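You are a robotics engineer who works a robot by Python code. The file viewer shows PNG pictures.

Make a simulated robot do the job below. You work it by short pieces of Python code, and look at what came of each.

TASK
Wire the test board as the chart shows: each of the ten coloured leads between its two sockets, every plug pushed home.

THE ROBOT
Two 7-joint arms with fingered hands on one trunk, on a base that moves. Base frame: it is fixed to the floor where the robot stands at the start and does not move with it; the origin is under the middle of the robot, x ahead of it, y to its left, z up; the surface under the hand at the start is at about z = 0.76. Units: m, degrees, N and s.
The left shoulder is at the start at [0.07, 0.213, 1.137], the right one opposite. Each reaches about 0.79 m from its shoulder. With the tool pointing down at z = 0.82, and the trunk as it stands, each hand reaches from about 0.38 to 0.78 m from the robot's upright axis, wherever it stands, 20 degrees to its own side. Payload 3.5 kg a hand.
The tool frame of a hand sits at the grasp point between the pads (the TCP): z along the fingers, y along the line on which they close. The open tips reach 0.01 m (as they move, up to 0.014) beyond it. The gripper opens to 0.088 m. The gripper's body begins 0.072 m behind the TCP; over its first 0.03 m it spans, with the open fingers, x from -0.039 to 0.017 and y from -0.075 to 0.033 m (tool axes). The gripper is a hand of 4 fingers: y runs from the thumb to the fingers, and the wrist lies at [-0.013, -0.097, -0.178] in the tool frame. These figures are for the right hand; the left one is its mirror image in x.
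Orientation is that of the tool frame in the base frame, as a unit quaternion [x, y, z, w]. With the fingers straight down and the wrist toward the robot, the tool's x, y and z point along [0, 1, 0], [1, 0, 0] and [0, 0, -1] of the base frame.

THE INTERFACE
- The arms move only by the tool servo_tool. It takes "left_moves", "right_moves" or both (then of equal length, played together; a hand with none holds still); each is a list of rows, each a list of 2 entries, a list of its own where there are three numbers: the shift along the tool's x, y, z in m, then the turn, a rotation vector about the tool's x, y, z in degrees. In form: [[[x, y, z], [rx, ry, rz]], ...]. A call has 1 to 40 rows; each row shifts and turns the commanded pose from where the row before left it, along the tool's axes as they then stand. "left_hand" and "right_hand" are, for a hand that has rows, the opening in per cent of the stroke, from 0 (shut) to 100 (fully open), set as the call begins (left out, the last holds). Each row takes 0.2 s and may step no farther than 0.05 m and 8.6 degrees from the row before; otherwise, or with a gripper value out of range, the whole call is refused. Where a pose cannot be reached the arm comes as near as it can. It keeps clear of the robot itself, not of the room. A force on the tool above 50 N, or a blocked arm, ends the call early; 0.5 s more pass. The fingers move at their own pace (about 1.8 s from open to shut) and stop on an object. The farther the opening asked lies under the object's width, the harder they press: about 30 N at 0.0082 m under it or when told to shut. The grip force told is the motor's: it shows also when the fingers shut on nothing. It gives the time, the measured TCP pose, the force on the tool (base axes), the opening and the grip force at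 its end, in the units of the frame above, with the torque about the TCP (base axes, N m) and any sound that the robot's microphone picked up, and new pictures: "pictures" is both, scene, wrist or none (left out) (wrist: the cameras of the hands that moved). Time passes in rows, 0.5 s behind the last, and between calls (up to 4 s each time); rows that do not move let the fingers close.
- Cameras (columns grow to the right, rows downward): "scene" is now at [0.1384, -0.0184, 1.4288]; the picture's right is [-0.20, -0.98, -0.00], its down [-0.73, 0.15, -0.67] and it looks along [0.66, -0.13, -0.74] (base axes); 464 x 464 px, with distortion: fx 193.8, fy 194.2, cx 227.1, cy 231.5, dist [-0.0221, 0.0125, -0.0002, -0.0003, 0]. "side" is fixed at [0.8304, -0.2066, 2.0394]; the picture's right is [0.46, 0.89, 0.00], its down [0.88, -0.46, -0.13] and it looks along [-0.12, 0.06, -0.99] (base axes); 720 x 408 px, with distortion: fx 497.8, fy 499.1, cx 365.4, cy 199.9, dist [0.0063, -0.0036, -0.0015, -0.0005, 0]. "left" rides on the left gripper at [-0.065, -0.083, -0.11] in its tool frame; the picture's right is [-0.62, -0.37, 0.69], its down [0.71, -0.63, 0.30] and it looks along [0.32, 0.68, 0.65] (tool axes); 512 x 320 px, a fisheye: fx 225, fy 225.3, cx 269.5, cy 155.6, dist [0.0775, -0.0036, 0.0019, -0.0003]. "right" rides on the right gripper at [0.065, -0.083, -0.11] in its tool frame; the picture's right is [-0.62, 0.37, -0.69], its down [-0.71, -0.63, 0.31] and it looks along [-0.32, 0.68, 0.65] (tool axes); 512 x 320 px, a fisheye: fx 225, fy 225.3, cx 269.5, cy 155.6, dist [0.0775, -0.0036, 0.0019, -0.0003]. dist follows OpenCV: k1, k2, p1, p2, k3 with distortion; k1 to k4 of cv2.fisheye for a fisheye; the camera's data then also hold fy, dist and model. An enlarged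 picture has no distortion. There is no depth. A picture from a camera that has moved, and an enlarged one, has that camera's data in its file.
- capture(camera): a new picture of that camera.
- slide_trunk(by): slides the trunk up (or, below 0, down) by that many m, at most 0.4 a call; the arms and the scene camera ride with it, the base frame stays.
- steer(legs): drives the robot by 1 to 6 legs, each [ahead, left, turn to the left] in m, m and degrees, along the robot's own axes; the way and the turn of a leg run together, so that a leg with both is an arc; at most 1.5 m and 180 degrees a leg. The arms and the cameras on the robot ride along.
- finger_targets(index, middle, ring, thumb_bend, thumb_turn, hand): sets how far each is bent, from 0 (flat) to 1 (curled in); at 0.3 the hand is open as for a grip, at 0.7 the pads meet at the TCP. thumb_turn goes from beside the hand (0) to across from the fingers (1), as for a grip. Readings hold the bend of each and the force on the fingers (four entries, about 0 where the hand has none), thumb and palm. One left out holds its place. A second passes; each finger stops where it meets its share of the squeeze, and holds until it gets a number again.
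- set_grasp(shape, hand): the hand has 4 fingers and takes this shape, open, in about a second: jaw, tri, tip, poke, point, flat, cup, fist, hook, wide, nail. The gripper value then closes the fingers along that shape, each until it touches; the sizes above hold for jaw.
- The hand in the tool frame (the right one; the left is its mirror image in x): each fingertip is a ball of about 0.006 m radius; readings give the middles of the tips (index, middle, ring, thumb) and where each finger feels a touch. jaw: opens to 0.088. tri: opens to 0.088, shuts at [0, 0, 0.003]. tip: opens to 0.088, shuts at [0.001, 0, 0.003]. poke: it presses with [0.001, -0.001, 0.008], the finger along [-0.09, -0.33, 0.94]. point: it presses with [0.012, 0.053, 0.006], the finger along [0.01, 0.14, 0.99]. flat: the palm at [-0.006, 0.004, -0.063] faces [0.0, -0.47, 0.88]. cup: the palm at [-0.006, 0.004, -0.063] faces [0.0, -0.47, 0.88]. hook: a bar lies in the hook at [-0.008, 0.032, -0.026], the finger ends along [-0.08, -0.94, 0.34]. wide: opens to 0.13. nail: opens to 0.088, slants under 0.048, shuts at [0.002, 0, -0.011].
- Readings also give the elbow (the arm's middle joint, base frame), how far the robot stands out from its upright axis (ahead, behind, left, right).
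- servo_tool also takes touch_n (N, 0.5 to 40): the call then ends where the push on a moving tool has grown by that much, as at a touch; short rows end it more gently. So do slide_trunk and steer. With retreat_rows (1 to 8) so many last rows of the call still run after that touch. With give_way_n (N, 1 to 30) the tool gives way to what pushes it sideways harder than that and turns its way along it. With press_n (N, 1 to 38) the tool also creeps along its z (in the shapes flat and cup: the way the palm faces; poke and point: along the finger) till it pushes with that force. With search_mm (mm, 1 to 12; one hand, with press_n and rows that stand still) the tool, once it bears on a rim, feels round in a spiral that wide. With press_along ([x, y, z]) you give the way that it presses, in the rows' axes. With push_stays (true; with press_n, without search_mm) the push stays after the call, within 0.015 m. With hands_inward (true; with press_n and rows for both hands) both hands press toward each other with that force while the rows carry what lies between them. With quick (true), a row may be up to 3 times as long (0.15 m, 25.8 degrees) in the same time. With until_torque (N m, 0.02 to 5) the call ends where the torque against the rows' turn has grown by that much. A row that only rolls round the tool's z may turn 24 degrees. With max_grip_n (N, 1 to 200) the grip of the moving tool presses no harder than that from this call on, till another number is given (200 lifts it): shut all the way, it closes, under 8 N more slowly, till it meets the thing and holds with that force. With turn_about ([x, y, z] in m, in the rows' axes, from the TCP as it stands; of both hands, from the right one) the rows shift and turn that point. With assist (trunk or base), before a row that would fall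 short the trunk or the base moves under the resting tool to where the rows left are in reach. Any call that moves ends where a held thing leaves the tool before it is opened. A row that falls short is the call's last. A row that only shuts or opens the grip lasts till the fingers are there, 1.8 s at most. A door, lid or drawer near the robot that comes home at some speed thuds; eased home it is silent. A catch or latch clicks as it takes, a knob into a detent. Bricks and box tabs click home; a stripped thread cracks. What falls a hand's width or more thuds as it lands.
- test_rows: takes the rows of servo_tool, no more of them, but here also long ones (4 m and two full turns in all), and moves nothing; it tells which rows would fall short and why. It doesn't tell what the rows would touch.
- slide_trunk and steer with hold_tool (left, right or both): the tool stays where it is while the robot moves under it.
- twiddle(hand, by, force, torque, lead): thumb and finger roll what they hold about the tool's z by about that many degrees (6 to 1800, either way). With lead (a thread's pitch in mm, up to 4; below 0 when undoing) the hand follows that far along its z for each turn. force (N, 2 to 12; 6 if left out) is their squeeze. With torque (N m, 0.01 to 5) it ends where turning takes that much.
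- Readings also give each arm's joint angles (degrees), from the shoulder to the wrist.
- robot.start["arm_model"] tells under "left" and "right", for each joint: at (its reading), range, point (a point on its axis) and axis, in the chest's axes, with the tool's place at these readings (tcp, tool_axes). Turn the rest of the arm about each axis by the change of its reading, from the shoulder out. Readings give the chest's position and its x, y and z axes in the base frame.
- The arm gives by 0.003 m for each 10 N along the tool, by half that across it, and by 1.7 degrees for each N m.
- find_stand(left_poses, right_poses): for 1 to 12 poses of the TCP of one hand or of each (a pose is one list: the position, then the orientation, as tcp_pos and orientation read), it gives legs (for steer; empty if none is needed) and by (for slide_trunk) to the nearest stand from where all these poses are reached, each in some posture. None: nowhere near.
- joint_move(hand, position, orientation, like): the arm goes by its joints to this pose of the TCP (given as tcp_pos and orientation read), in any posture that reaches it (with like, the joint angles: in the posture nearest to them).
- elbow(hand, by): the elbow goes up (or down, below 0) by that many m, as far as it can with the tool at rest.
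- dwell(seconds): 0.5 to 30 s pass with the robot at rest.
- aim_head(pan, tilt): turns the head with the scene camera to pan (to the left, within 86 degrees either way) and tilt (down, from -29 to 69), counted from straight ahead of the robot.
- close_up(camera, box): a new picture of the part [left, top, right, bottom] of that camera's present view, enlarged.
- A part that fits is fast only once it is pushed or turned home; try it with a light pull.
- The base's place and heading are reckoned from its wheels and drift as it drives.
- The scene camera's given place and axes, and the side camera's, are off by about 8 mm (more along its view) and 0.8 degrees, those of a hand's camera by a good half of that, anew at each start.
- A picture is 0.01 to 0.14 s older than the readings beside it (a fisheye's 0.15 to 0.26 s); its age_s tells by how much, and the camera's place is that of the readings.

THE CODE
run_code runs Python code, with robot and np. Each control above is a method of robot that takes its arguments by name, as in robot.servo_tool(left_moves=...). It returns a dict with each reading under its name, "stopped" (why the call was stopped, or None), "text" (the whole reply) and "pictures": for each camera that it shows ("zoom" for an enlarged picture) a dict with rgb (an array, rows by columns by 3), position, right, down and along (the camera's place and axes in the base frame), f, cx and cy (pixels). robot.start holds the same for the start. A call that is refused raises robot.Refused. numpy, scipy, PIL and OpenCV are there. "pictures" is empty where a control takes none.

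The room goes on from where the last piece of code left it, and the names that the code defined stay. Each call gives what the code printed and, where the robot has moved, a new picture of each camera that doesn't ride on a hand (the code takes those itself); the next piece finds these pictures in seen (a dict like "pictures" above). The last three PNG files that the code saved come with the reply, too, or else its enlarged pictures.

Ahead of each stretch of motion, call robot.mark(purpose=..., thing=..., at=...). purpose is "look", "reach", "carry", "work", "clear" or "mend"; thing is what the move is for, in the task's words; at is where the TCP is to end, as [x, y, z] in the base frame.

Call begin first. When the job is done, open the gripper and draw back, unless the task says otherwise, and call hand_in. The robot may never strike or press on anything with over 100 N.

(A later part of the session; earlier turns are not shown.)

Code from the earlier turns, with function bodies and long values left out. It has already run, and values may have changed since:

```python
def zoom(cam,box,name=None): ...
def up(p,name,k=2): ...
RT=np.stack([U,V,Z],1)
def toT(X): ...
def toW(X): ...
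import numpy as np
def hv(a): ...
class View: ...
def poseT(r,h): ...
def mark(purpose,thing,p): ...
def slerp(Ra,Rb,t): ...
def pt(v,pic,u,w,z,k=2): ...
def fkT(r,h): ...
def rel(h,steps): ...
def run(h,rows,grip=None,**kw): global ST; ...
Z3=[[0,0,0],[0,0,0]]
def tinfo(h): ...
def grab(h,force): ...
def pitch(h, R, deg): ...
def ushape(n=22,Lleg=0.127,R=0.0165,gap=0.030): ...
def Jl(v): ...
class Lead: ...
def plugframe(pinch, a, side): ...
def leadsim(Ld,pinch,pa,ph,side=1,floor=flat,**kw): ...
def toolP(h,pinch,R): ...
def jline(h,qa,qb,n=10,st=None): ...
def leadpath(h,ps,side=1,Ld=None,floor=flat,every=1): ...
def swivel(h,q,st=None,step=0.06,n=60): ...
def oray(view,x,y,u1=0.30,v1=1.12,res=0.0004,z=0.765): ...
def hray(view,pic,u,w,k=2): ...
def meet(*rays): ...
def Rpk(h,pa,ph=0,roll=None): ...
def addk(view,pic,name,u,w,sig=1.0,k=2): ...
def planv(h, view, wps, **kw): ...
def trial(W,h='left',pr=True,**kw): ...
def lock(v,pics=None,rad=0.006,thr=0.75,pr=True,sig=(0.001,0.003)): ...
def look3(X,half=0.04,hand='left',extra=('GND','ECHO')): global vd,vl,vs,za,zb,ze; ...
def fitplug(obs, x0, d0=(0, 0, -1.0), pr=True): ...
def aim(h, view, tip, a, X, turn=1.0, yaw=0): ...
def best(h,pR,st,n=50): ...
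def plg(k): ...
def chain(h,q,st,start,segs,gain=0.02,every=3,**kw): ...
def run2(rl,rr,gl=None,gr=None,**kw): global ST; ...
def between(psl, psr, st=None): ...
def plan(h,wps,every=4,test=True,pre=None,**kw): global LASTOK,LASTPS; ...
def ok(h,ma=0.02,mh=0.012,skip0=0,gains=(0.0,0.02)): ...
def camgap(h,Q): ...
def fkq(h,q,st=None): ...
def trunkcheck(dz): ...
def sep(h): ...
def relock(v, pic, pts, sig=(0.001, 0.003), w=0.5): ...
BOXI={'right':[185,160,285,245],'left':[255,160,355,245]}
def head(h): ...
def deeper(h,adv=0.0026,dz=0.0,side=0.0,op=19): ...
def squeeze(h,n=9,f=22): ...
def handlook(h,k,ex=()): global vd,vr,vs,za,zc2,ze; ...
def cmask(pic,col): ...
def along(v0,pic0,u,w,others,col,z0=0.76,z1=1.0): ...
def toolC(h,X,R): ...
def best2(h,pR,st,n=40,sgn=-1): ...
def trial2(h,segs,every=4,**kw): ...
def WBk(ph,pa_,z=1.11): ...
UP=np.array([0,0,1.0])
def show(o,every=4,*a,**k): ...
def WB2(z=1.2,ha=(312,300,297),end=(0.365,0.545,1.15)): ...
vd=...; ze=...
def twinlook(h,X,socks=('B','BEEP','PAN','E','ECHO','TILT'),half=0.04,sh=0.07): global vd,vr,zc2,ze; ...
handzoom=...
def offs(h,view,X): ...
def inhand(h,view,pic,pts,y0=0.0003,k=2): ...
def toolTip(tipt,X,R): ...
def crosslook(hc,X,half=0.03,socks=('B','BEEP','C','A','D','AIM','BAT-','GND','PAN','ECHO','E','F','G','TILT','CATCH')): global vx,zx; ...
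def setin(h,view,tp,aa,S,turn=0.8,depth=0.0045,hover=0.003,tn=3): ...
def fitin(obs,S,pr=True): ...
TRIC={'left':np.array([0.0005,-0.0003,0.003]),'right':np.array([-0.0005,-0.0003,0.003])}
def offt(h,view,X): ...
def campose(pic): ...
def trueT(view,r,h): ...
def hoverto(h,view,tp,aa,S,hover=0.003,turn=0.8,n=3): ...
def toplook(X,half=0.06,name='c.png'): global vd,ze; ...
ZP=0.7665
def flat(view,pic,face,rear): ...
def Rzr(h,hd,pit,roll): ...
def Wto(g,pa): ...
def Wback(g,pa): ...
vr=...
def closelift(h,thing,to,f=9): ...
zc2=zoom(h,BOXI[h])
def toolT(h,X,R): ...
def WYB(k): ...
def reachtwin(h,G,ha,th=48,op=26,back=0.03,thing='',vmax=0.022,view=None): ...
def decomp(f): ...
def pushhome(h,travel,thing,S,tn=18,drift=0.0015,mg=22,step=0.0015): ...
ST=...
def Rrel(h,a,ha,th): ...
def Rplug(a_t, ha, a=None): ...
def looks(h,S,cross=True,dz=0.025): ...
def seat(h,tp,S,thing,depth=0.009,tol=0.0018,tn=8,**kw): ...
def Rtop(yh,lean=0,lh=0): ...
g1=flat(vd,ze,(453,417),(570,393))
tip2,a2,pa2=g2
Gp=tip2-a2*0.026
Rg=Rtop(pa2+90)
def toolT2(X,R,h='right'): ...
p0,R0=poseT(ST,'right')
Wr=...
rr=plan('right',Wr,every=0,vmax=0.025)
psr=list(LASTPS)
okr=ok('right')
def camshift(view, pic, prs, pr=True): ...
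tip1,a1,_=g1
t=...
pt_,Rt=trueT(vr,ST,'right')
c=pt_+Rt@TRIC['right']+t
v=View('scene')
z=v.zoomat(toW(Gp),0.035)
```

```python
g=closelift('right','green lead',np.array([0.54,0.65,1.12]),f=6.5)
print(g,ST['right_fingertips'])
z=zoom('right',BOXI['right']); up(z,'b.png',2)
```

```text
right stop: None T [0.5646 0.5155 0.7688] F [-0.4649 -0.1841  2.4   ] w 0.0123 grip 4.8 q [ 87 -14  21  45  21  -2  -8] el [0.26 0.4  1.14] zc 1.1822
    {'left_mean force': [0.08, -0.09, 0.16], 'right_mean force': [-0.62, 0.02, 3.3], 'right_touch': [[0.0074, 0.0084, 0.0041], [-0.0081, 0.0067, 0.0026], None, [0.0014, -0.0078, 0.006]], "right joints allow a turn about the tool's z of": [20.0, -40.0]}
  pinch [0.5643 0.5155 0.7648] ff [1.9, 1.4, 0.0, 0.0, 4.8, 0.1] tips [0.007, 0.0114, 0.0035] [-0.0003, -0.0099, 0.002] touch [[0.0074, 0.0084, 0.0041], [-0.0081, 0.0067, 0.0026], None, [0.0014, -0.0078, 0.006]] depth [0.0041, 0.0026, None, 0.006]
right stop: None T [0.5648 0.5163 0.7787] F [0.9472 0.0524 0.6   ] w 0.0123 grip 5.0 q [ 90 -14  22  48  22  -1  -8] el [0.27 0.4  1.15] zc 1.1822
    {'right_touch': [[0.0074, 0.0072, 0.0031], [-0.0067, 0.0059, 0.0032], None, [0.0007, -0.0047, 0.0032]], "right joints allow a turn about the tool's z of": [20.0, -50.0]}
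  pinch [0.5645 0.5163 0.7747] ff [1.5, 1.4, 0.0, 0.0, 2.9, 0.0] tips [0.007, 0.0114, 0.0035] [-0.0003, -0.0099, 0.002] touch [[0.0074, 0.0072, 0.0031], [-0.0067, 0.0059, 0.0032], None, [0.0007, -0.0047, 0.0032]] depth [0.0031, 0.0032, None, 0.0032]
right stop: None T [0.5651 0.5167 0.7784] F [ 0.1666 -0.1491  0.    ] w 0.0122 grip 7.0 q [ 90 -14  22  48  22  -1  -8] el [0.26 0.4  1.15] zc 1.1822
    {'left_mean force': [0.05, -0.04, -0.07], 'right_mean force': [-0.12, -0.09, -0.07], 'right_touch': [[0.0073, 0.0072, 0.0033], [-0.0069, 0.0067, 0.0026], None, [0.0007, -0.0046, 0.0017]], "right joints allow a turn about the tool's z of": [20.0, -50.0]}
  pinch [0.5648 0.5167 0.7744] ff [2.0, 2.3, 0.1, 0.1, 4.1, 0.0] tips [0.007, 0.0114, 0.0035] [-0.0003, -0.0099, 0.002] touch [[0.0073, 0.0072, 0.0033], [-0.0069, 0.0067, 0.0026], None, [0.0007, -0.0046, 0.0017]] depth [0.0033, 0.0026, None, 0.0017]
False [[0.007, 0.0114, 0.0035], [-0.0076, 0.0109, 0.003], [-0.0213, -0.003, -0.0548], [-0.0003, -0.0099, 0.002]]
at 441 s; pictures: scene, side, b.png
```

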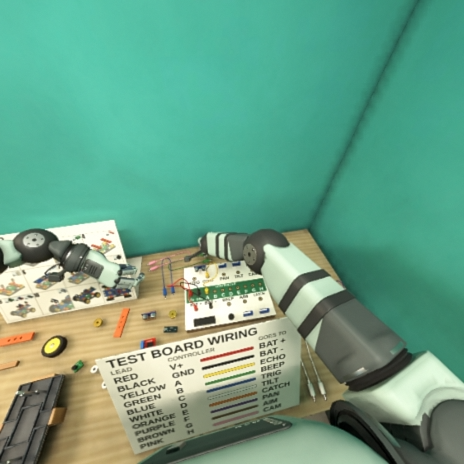

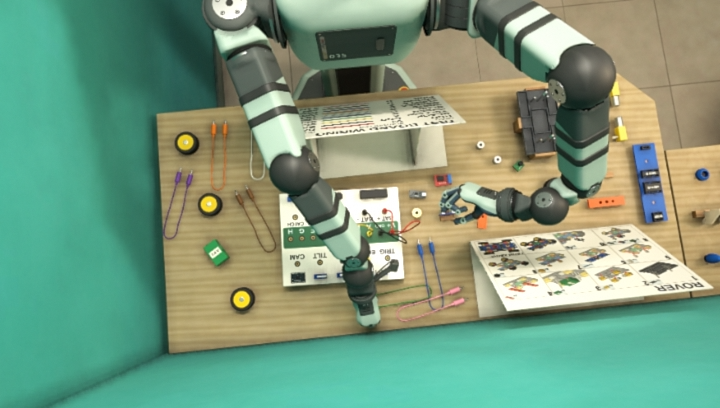

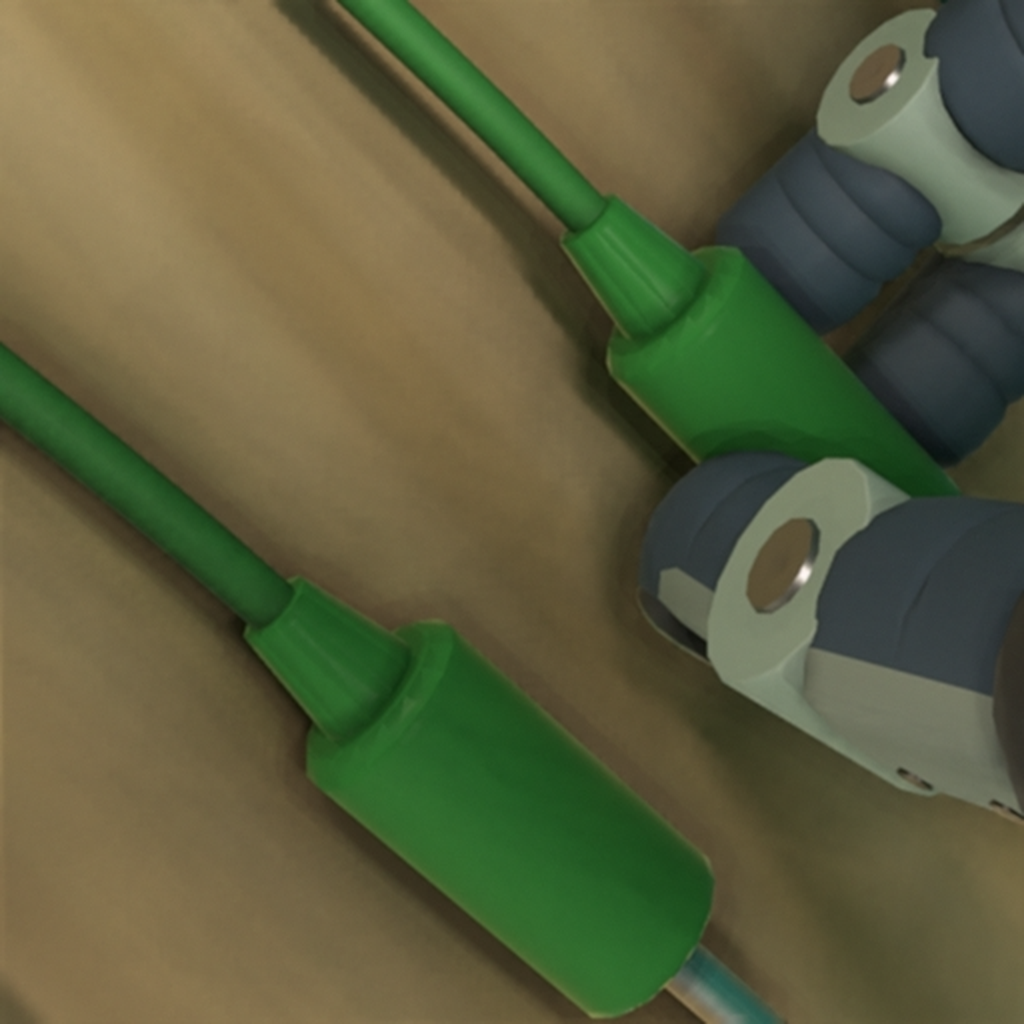

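```python
p0,R0=poseT(ST,'right')
Rh=Rtop(15,30,95)
Wr=[(p0+np.array([-0.004,0.012,0.06]),R0),(np.array([0.548,0.575,0.925]),slerp(R0,Rh,0.4)),(np.array([0.535,0.645,1.01]),slerp(R0,Rh,0.85))]
rr=plan('right',Wr,every=3,vmax=0.02); psr=list(LASTPS); okr=ok('right')
if okr and between([],psr)>0.025:
    mark('carry','green lead',psr[-1][0])
    run('right',rr+[Z3]*2); tinfo('right')
    z=zoom('scene',[115,180,255,320]); up(z,'a.png',2)
    z=zoom('side',[340,225,480,335]); up(z,'b.png',2)
```

```text
gain 0.0 arm 0.067 chart @0 hand 0.035 plugs @0 maxerr 0.000 end q [117  -5  42  70  13  -6  -1]
   0 [0.565 0.517 0.783] q [ 88 -13  24  45  23  -2 -11] e 0.000 arm 0.066 chart hand 0.035 plugs self 0.03
   3 [0.561 0.527 0.834] q [ 95  -9  36  53  32   1 -17] e 0.000 arm 0.092 chart hand 0.041 wallB self 0.04
   6 [0.555 0.549 0.884] q [100  -4  47  61  35   4 -21] e 0.000 arm 0.109 chart hand 0.047 wallB self 0.04
   9 [0.548 0.577 0.928] q [103   1  54  67  34   4 -22] e 0.000 arm 0.120 chart hand 0.054 wallB self 0.05
   12 [0.541 0.609 0.971] q [105   3  60  68  33   2 -21] e 0.000 arm 0.128 chart hand 0.060 wallB self 0.05
   15 [0.535 0.642 1.007] q [106   2  64  68  31   0 -20] e 0.000 arm 0.131 chart hand 0.066 wallB self 0.05
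   16 [0.535 0.645 1.01 ] q [106   2  65  68  31   0 -20] e 0.000 arm 0.131 chart hand 0.066 wallB self 0.05
gain 0.02 arm 0.066 chart @0 hand 0.035 plugs @0 maxerr 0.000 end q [106   2  65  68  31   0 -20]
17 rows: every row is in reach
arms apart 0.092 @8
right stop: None T [0.5351 0.6431 1.0115] F [ 0.4262 -0.2615 -0.5   ] w 0.0128 grip 6.5 q [118  -4  41  72  13  -6   0] el [0.25 0.36 1.3 ] zc 1.1822
    {'left_mean force': [-0.14, -0.14, 0.09], 'right_mean force': [0.15, 0.31, 0.03], 'right_touch': [[0.0066, 0.0072, 0.0033], [-0.0066, 0.0052, 0.0022], None, [0.0002, -0.0051, 0.0031]], "right joints allow a turn about the tool's z of": [40.0, -70.0]}
  pinch [0.5347 0.6448 1.0079] ff [1.8, 2.4, 0.0, 0.0, 4.2, 0.0] tips [0.007, 0.0114, 0.0035] [-0.0003, -0.0099, 0.002] touch [[0.0066, 0.0072, 0.0033], [-0.0066, 0.0052, 0.0022], None, [0.0002, -0.0051, 0.0031]] depth [-0.0003, 0.0044, None, 0.0031]
at 447 s; pictures: scene, side, a.png, b.png
```

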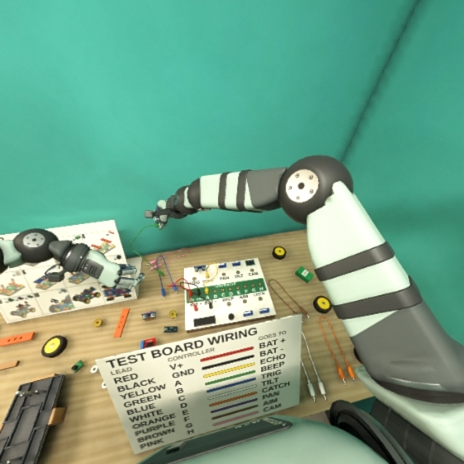

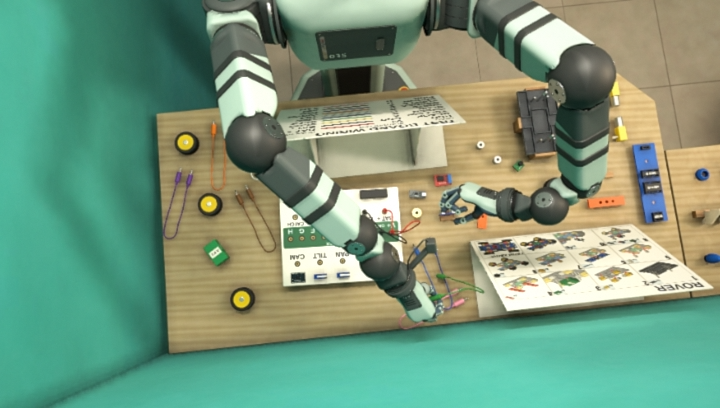

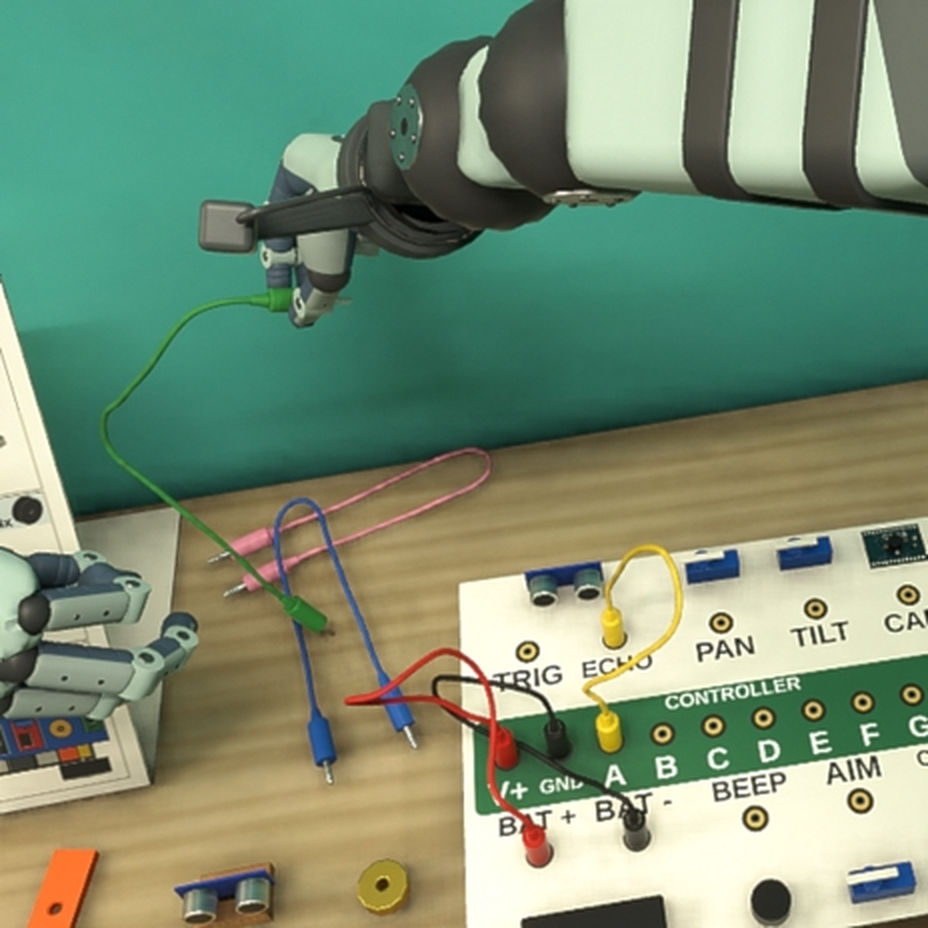

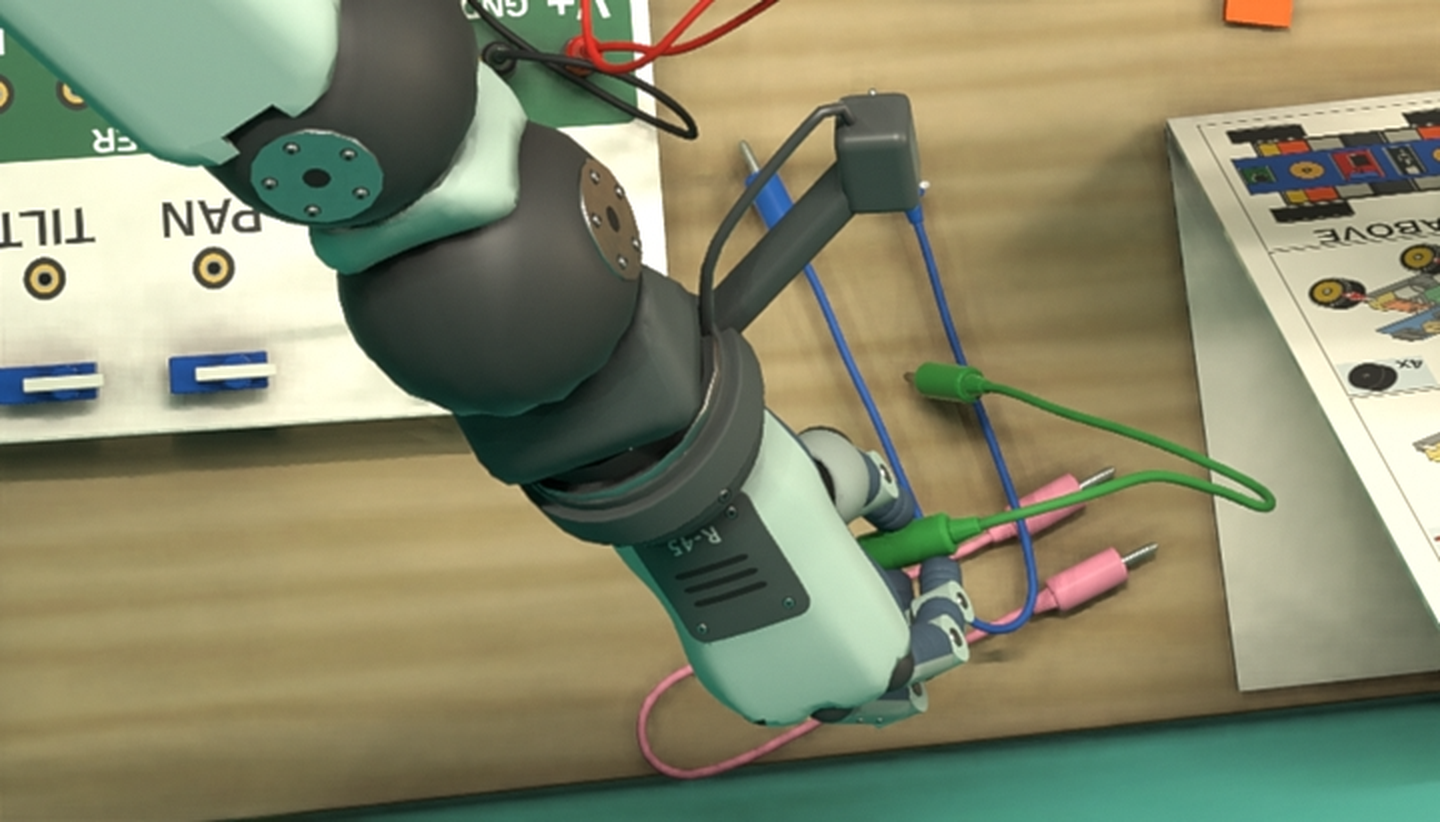

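```python
p0,R0=poseT(ST,'right')
Rh=Rtop(25,30,90)
Wr=[(np.array([0.533,0.635,1.09]),R0),(np.array([0.52,0.57,1.14]),slerp(R0,Rh,0.5)),(np.array([0.505,0.465,1.14]),Rh)]
rr=plan('right',Wr,every=3,vmax=0.018); psr=list(LASTPS); okr=ok('right')
if okr and between([],psr)>0.025:
    mark('carry','green lead',psr[-1][0])
    run('right',rr+[Z3]*2); tinfo('right')
```

```text
gain 0.0 arm 0.150 chart @0 hand 0.066 wallB @0 maxerr 0.000 end q [138  29  35  93   1 -17 -21]
   0 [0.535 0.643 1.016] q [117  -4  43  71  15  -6  -2] e 0.000 arm 0.149 chart hand 0.066 wallB self 0.03
   3 [0.534 0.64  1.063] q [120  -1  50  70  22  -9  -5] e 0.000 arm 0.154 wallB hand 0.067 wallB self 0.04
   6 [0.53  0.623 1.11 ] q [124   3  54  73  25 -13  -8] e 0.000 arm 0.158 wallB hand 0.071 wallB self 0.04
   9 [0.522 0.582 1.138] q [127  13  55  80  23 -13 -14] e 0.000 arm 0.165 wallB hand 0.079 wallB self 0.06
   12 [0.514 0.533 1.14 ] q [128  24  55  88  20 -12 -21] e 0.000 arm 0.168 chart hand 0.086 wallB self 0.09
   15 [0.507 0.482 1.14 ] q [129  33  53  92  18 -14 -28] e 0.000 arm 0.146 wallR hand 0.093 wallB self 0.11
   17 [0.505 0.465 1.14 ] q [129  36  53  93  18 -16 -31] e 0.000 arm 0.132 wallR hand 0.095 wallB self 0.12
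gain 0.02 arm 0.132 wallR @17 hand 0.066 wallB @0 maxerr 0.000 end q [129  36  53  93  18 -16 -31]
18 rows: every row is in reach
arms apart 0.111 @0
right stop: None T [0.5047 0.4644 1.1376] F [-0.5211 -0.3139 -0.3   ] w 0.0105 grip 6.7 q [138  30  35  94   1 -17 -21] el [0.18 0.19 1.37] zc 1.1817
    {'left_mean force': [0.06, -0.22, 0.16], 'right_mean force': [-0.08, -0.02, -0.05], 'right_touch': [[0.0073, 0.007, 0.0037], [-0.0075, 0.0057, 0.0026], None, [0.0007, -0.0057, 0.0031]], "right joints allow a turn about the tool's z of": [110.0, -80.0]}
  pinch [0.5044 0.4663 1.1341] ff [2.0, 2.6, 0.0, 0.0, 4.7, 0.0] tips [0.0065, 0.0102, 0.0035] [-0.0003, -0.0099, 0.002] touch [[0.0073, 0.007, 0.0037], [-0.0075, 0.0057, 0.0026], None, [0.0007, -0.0057, 0.0031]] depth [-0.0016, 0.0045, None, 0.0036]
at 454 s; pictures: scene, side
```

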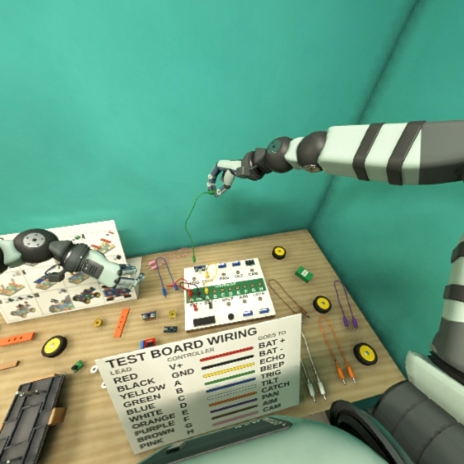

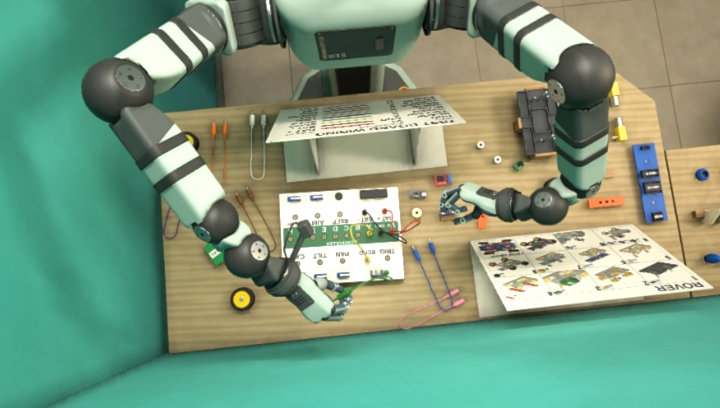

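```python
vs=View('scene'); zs=vs.zoomat(toW(np.array([0.48,0.52,0.95])),0.19); lock(vs); up(zs,'a.png',2)
twinlook('left',(0.50,0.53,0.93),half=0.10,sh=0.09)
```

```text
scene locked on ['B', 'C', 'D', 'E', 'F', 'G', 'TRIG', 'PAN', 'TILT', 'CAM'] err mm 0.03 d [-0.1 -0.  -0. ] [-0.01  0.02 -0.01]
left locked on ['TILT', 'AIM', 'CATCH', 'PAN', 'CAM'] err mm 0.05 d [-1.2 -0.8 -0.3] [-0.08  0.1  -0.09]
side locked on ['B', 'C', 'D', 'E', 'F', 'H', 'BEEP', 'AIM', 'CATCH', 'TRIG', 'PAN', 'TILT'] err mm 0.06 d [0.  0.  0.2] [ 0.   -0.01  0.02]
at 457 s; pictures: a.png, b.png, c.png
```

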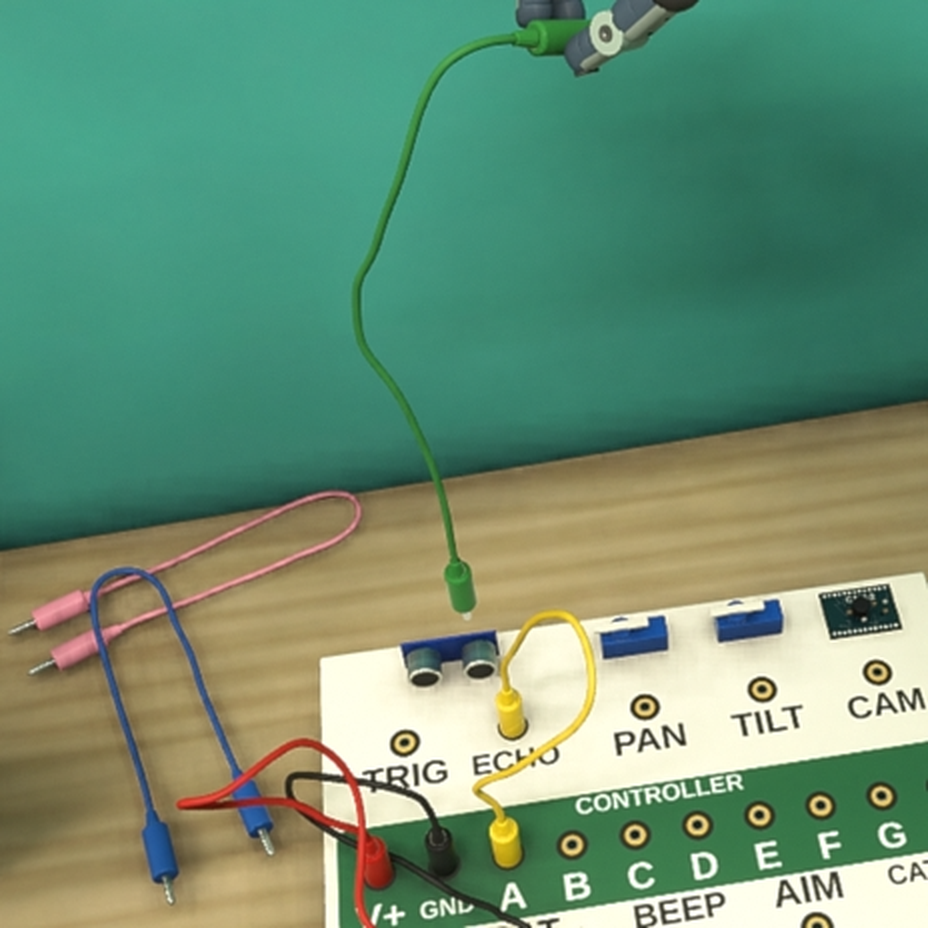

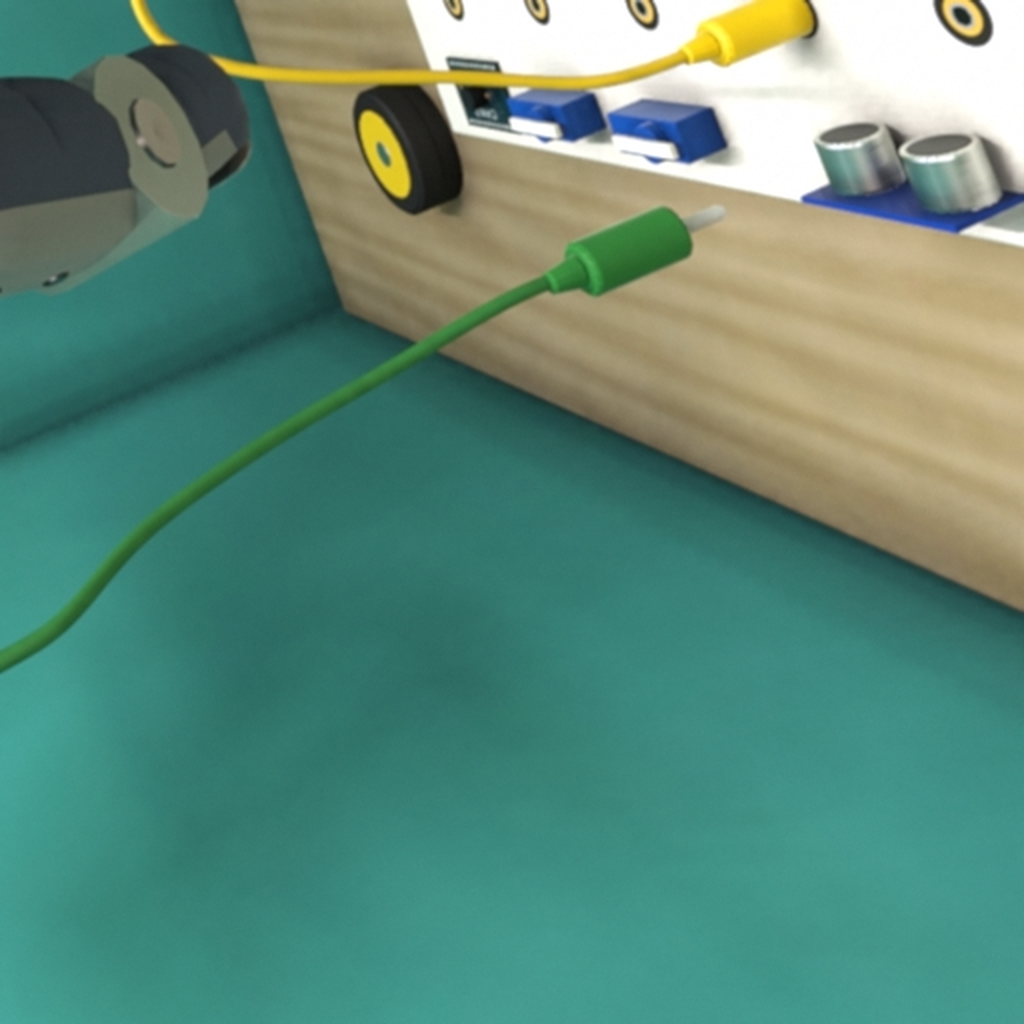

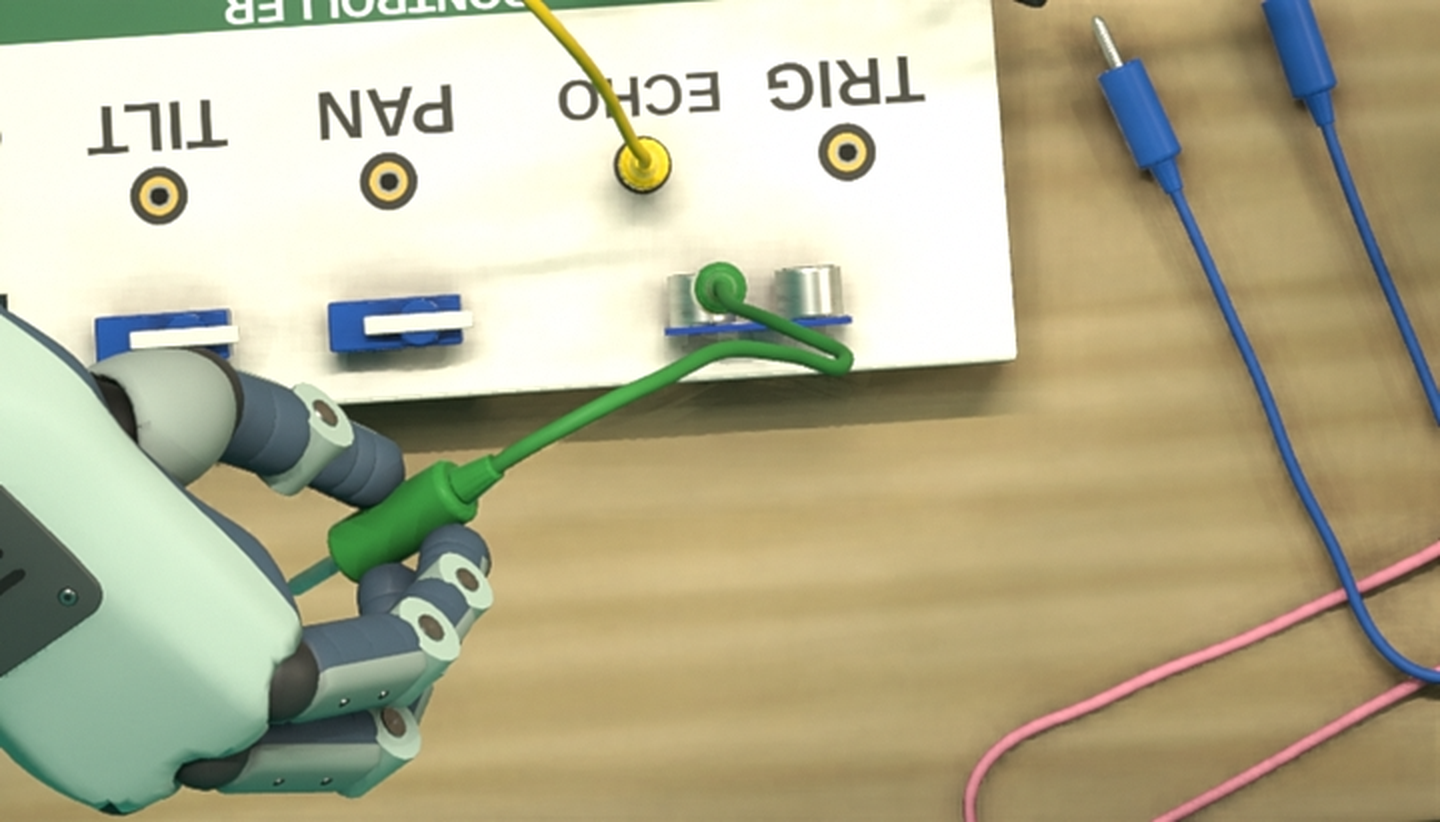

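```python
def cord3(v1,p1,pts1,v2,p2,poly2):
    poly2=np.array(poly2,float); dense=np.concatenate([np.linspace(poly2[i],poly2[i+1],40) for i in range(len(poly2)-1)])
    r2=[hray(v2,p2,*q) for q in dense]; out=[]
    for q in pts1:
        r1=hray(v1,p1,*q)
        ds=[abs(np.dot(r[0]-r1[0],np.cross(r1[1],r[1]))/np.linalg.norm(np.cross(r1[1],r[1]))) for r in r2]
        j=int(np.argmin(ds)); out.append(meet(r1,r2[j])[0]); print(q,np.round(dense[j]),out[-1],'%.1f'%(1000*ds[j]))
    return np.array(out)
C=cord3(vr,zc2,[(552,282),(490,310),(430,343),(365,382),(300,422),(230,468),(160,517)],vs,zs,[(459,575),(455,560),(447,520),(437,478),(423,442),(407,410),(387,378),(365,343),(356,300)])
print(np.cumsum(np.r_[0,np.linalg.norm(np.diff(C,axis=0),axis=1)]))
obs=[(vr,zc2,'tip',724,211),(vr,zc2,'face',676,233),(vr,zc2,'rear',585,268),(vr,zc2,'boot',552,282),(vd,ze,'rear',720,286),(vs,zs,'boot',456,563),(vs,zs,'tip',467,620)]
tp,aa=fitplug(obs,C[0]-UP*0.047)
```

```text
(552, 282) [455. 561.] [0.4741 0.5324 0.8926] 0.1
(490, 310) [451. 539.] [0.4741 0.5326 0.9089] 0.2
(430, 343) [446. 515.] [0.4752 0.533  0.9248] 0.1
(365, 382) [439. 488.] [0.4767 0.5336 0.9418] 0.2
(300, 422) [430. 460.] [0.4781 0.5354 0.9588] 0.1
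(230, 468) [417. 430.] [0.4795 0.5383 0.9767] 0.1
(160, 517) [401. 400.] [0.4809 0.5422 0.9941] 0.0
[0.     0.0163 0.0323 0.0494 0.0665 0.0847 0.1026]
plug tip [0.4752 0.532  0.8456] dir [ 0.032 -0.014 -0.999] tilt 2.0 heading -24 max res mm 0.75
at 457 s; pictures: none, as the robot has not moved
```

```python
Xc=C[3]+(C[4]-C[3])*0.33
ac=(C[2]-C[4]); ac/=np.linalg.norm(ac)
R,n=Rrel('left',ac,302,48)
W=[toolT('left',np.array([0.425,0.625,0.975]),slerp(poseT(ST,'left')[1],R,0.7)),toolT('left',Xc-n*0.028+UP*0.002,R),toolT('left',Xc,R)]
rows=planv('left',vr,W,every=0,vmax=0.02); psl=list(LASTPS)
if ok('left') and between(psl,[])>0.03:
    mark('reach','green lead, cord',W[-1][0])
    run('left',rows+[Z3]*2,grip=22)
    handzoom('left',Xc,0.04); tinfo('right')
    offt('left',vr,Xc)
```

```text
gain 0.0 arm 0.062 rover @12 hand 0.056 rover @9 maxerr 0.000 end q [  94   12   26   48  -63  -55 -116]
gain 0.02 arm 0.064 rover @10 hand 0.056 rover @9 maxerr 0.000 end q [  96   17   36   58  -42  -59 -133]
13 rows: every row is in reach
arms apart 0.134 @12
left stop: None T [0.4759 0.5372 0.9503] F [-0.8736 -0.2383  0.4   ] w 0.0185 grip 0.1 q [  96   12   23   50  -64  -52 -116] el [0.27 0.79 1.18] zc 1.1816
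    {'left_mean force': [-0.62, -0.41, 0.34], 'right_mean force': [-0.05, 0.17, -0.46], 'right_touch': [[0.0074, 0.0058, 0.0041], [-0.007, 0.0058, 0.0027], None, [0.0, -0.0061, 0.0027]], "left joints allow a turn about the tool's z of": [70.0, -360.0]}
left locked on ['B', 'C', 'BEEP', 'PAN', 'D', 'E', 'F', 'G', 'TILT', 'CAM'] err mm 0.02 d [-0.7 -1.3 -1.1] [-0.08  0.01 -0.12]
side locked on ['B', 'C', 'D', 'E', 'F', 'H', 'BEEP', 'AIM', 'CATCH', 'PAN', 'TILT'] err mm 0.06 d [0.  0.  0.2] [ 0.   -0.    0.02]
  pinch [0.5035 0.4665 1.1344] ff [2.1, 2.6, 0.0, 0.0, 4.6, 0.0] tips [0.0065, 0.0102, 0.0035] [-0.0003, -0.0099, 0.002] touch [[0.0074, 0.0058, 0.0041], [-0.007, 0.0058, 0.0027], None, [0.0, -0.0061, 0.0027]] depth [-0.001, 0.0043, None, 0.0036]
tricentre [0.4776 0.5333 0.9471] off fwd -1.0 left -0.0 up 0.3
at 460 s; pictures: scene, side, b.png, c.png
```

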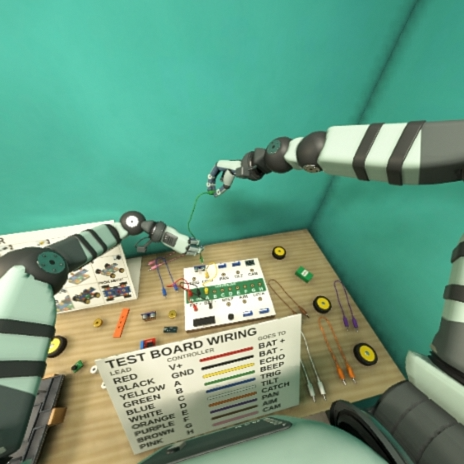

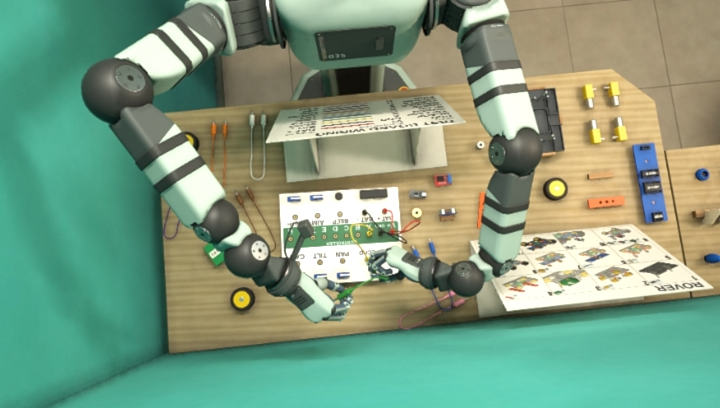

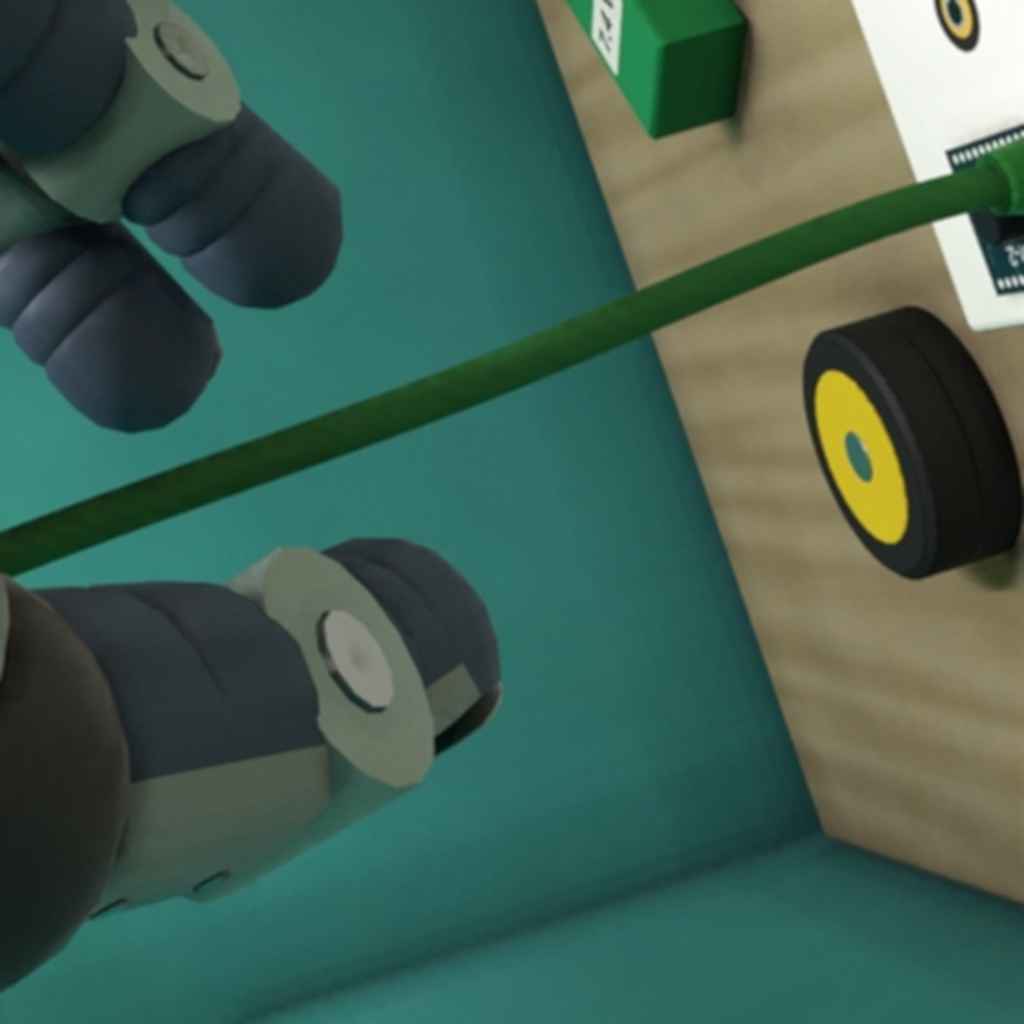

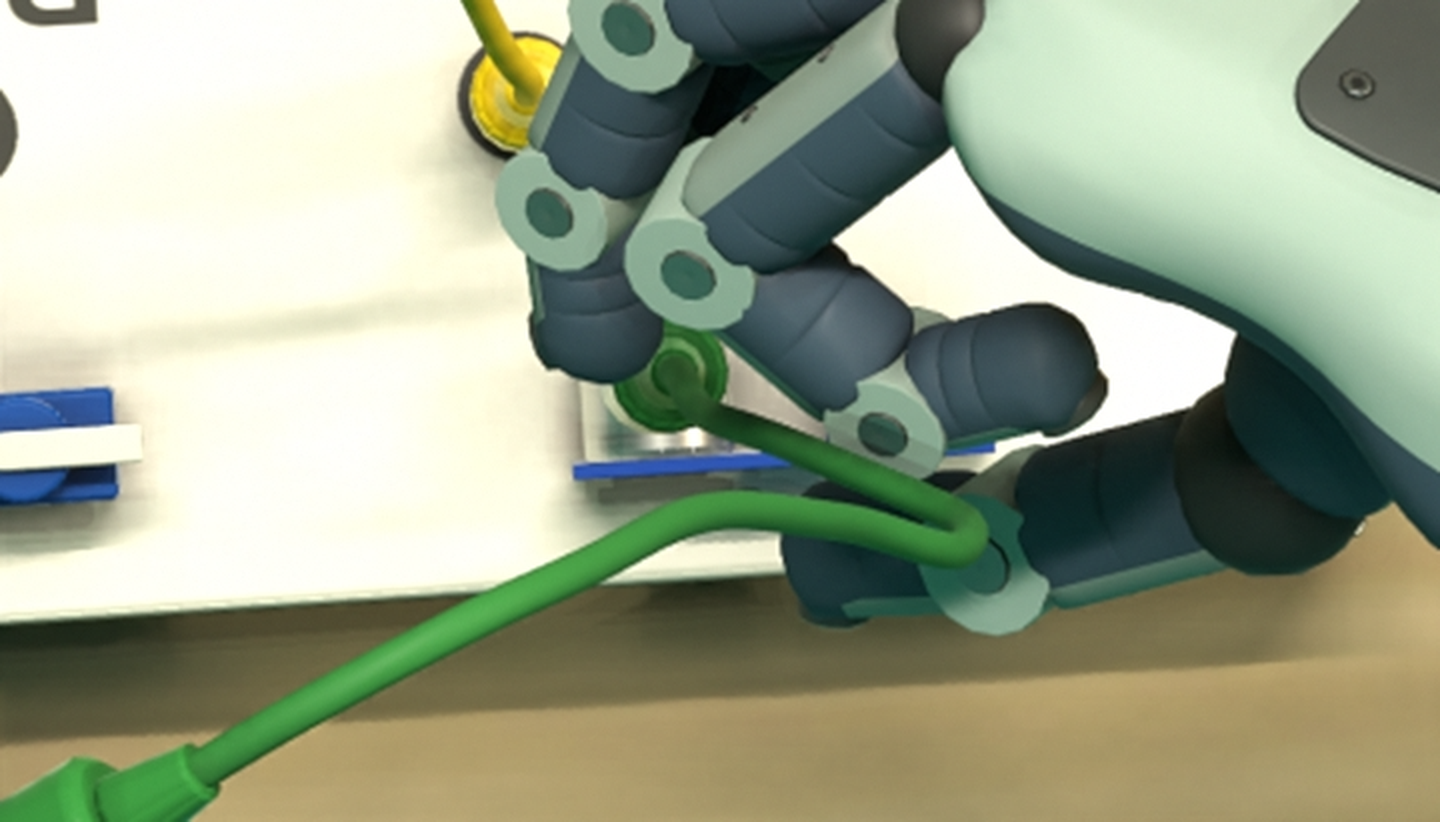

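```python
run('left',rel('left',[hv(302)*0.001])+[Z3]*7,grip=0,max_grip_n=3)
tinfo('left'); print(ST['left_fingertips'])
handzoom('left',Xc,0.04); tinfo('right')
```

```text
left stop: None T [0.4762 0.5383 0.9505] F [-0.0755 -0.3526 -0.6   ] w 0.0 grip 3.0 q [  96   12   24   50  -64  -52 -116] el [0.27 0.79 1.18] zc 1.1816
    {'left_mean force': [-0.16, 0.22, 0.06], 'right_mean force': [0.22, -0.01, -0.15], 'right_touch': [[0.0067, 0.006, 0.0042], [-0.0068, 0.006, 0.0033], None, [-0.0004, -0.0053, 0.0029]], "left joints allow a turn about the tool's z of": [70.0, -360.0]}
  pinch [0.4779 0.5358 0.9478] ff [0.1, 0.0, 0.1, 0.0, 0.1, 0.0] tips [-0.0073, -0.0012, 0.0015] [0.002, -0.0058, 0.0045] touch None depth None
[[-0.0073, -0.0012, 0.0015], [0.0058, 0.0015, 0.0054], [0.0206, -0.0047, -0.0511], [0.002, -0.0058, 0.0045]]
left locked on ['B', 'C', 'BEEP', 'PAN', 'TILT', 'D', 'E', 'F', 'G', 'CAM'] err mm 0.03 d [ 0.2 -2.5 -0.1] [-0.1   0.09 -0.04]
side locked on ['B', 'C', 'D', 'E', 'F', 'H', 'BEEP', 'AIM', 'CATCH', 'PAN', 'TILT'] err mm 0.06 d [0.  0.  0.2] [ 0.   -0.    0.02]
  pinch [0.5035 0.4665 1.1343] ff [2.0, 2.6, 0.1, 0.0, 4.5, 0.1] tips [0.0065, 0.0102, 0.0035] [-0.0003, -0.0099, 0.002] touch [[0.0067, 0.006, 0.0042], [-0.0068, 0.006, 0.0033], None, [-0.0004, -0.0053, 0.0029]] depth [-0.0007, 0.0047, None, 0.0038]
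at 463 s; pictures: scene, side, b.png, c.png
```

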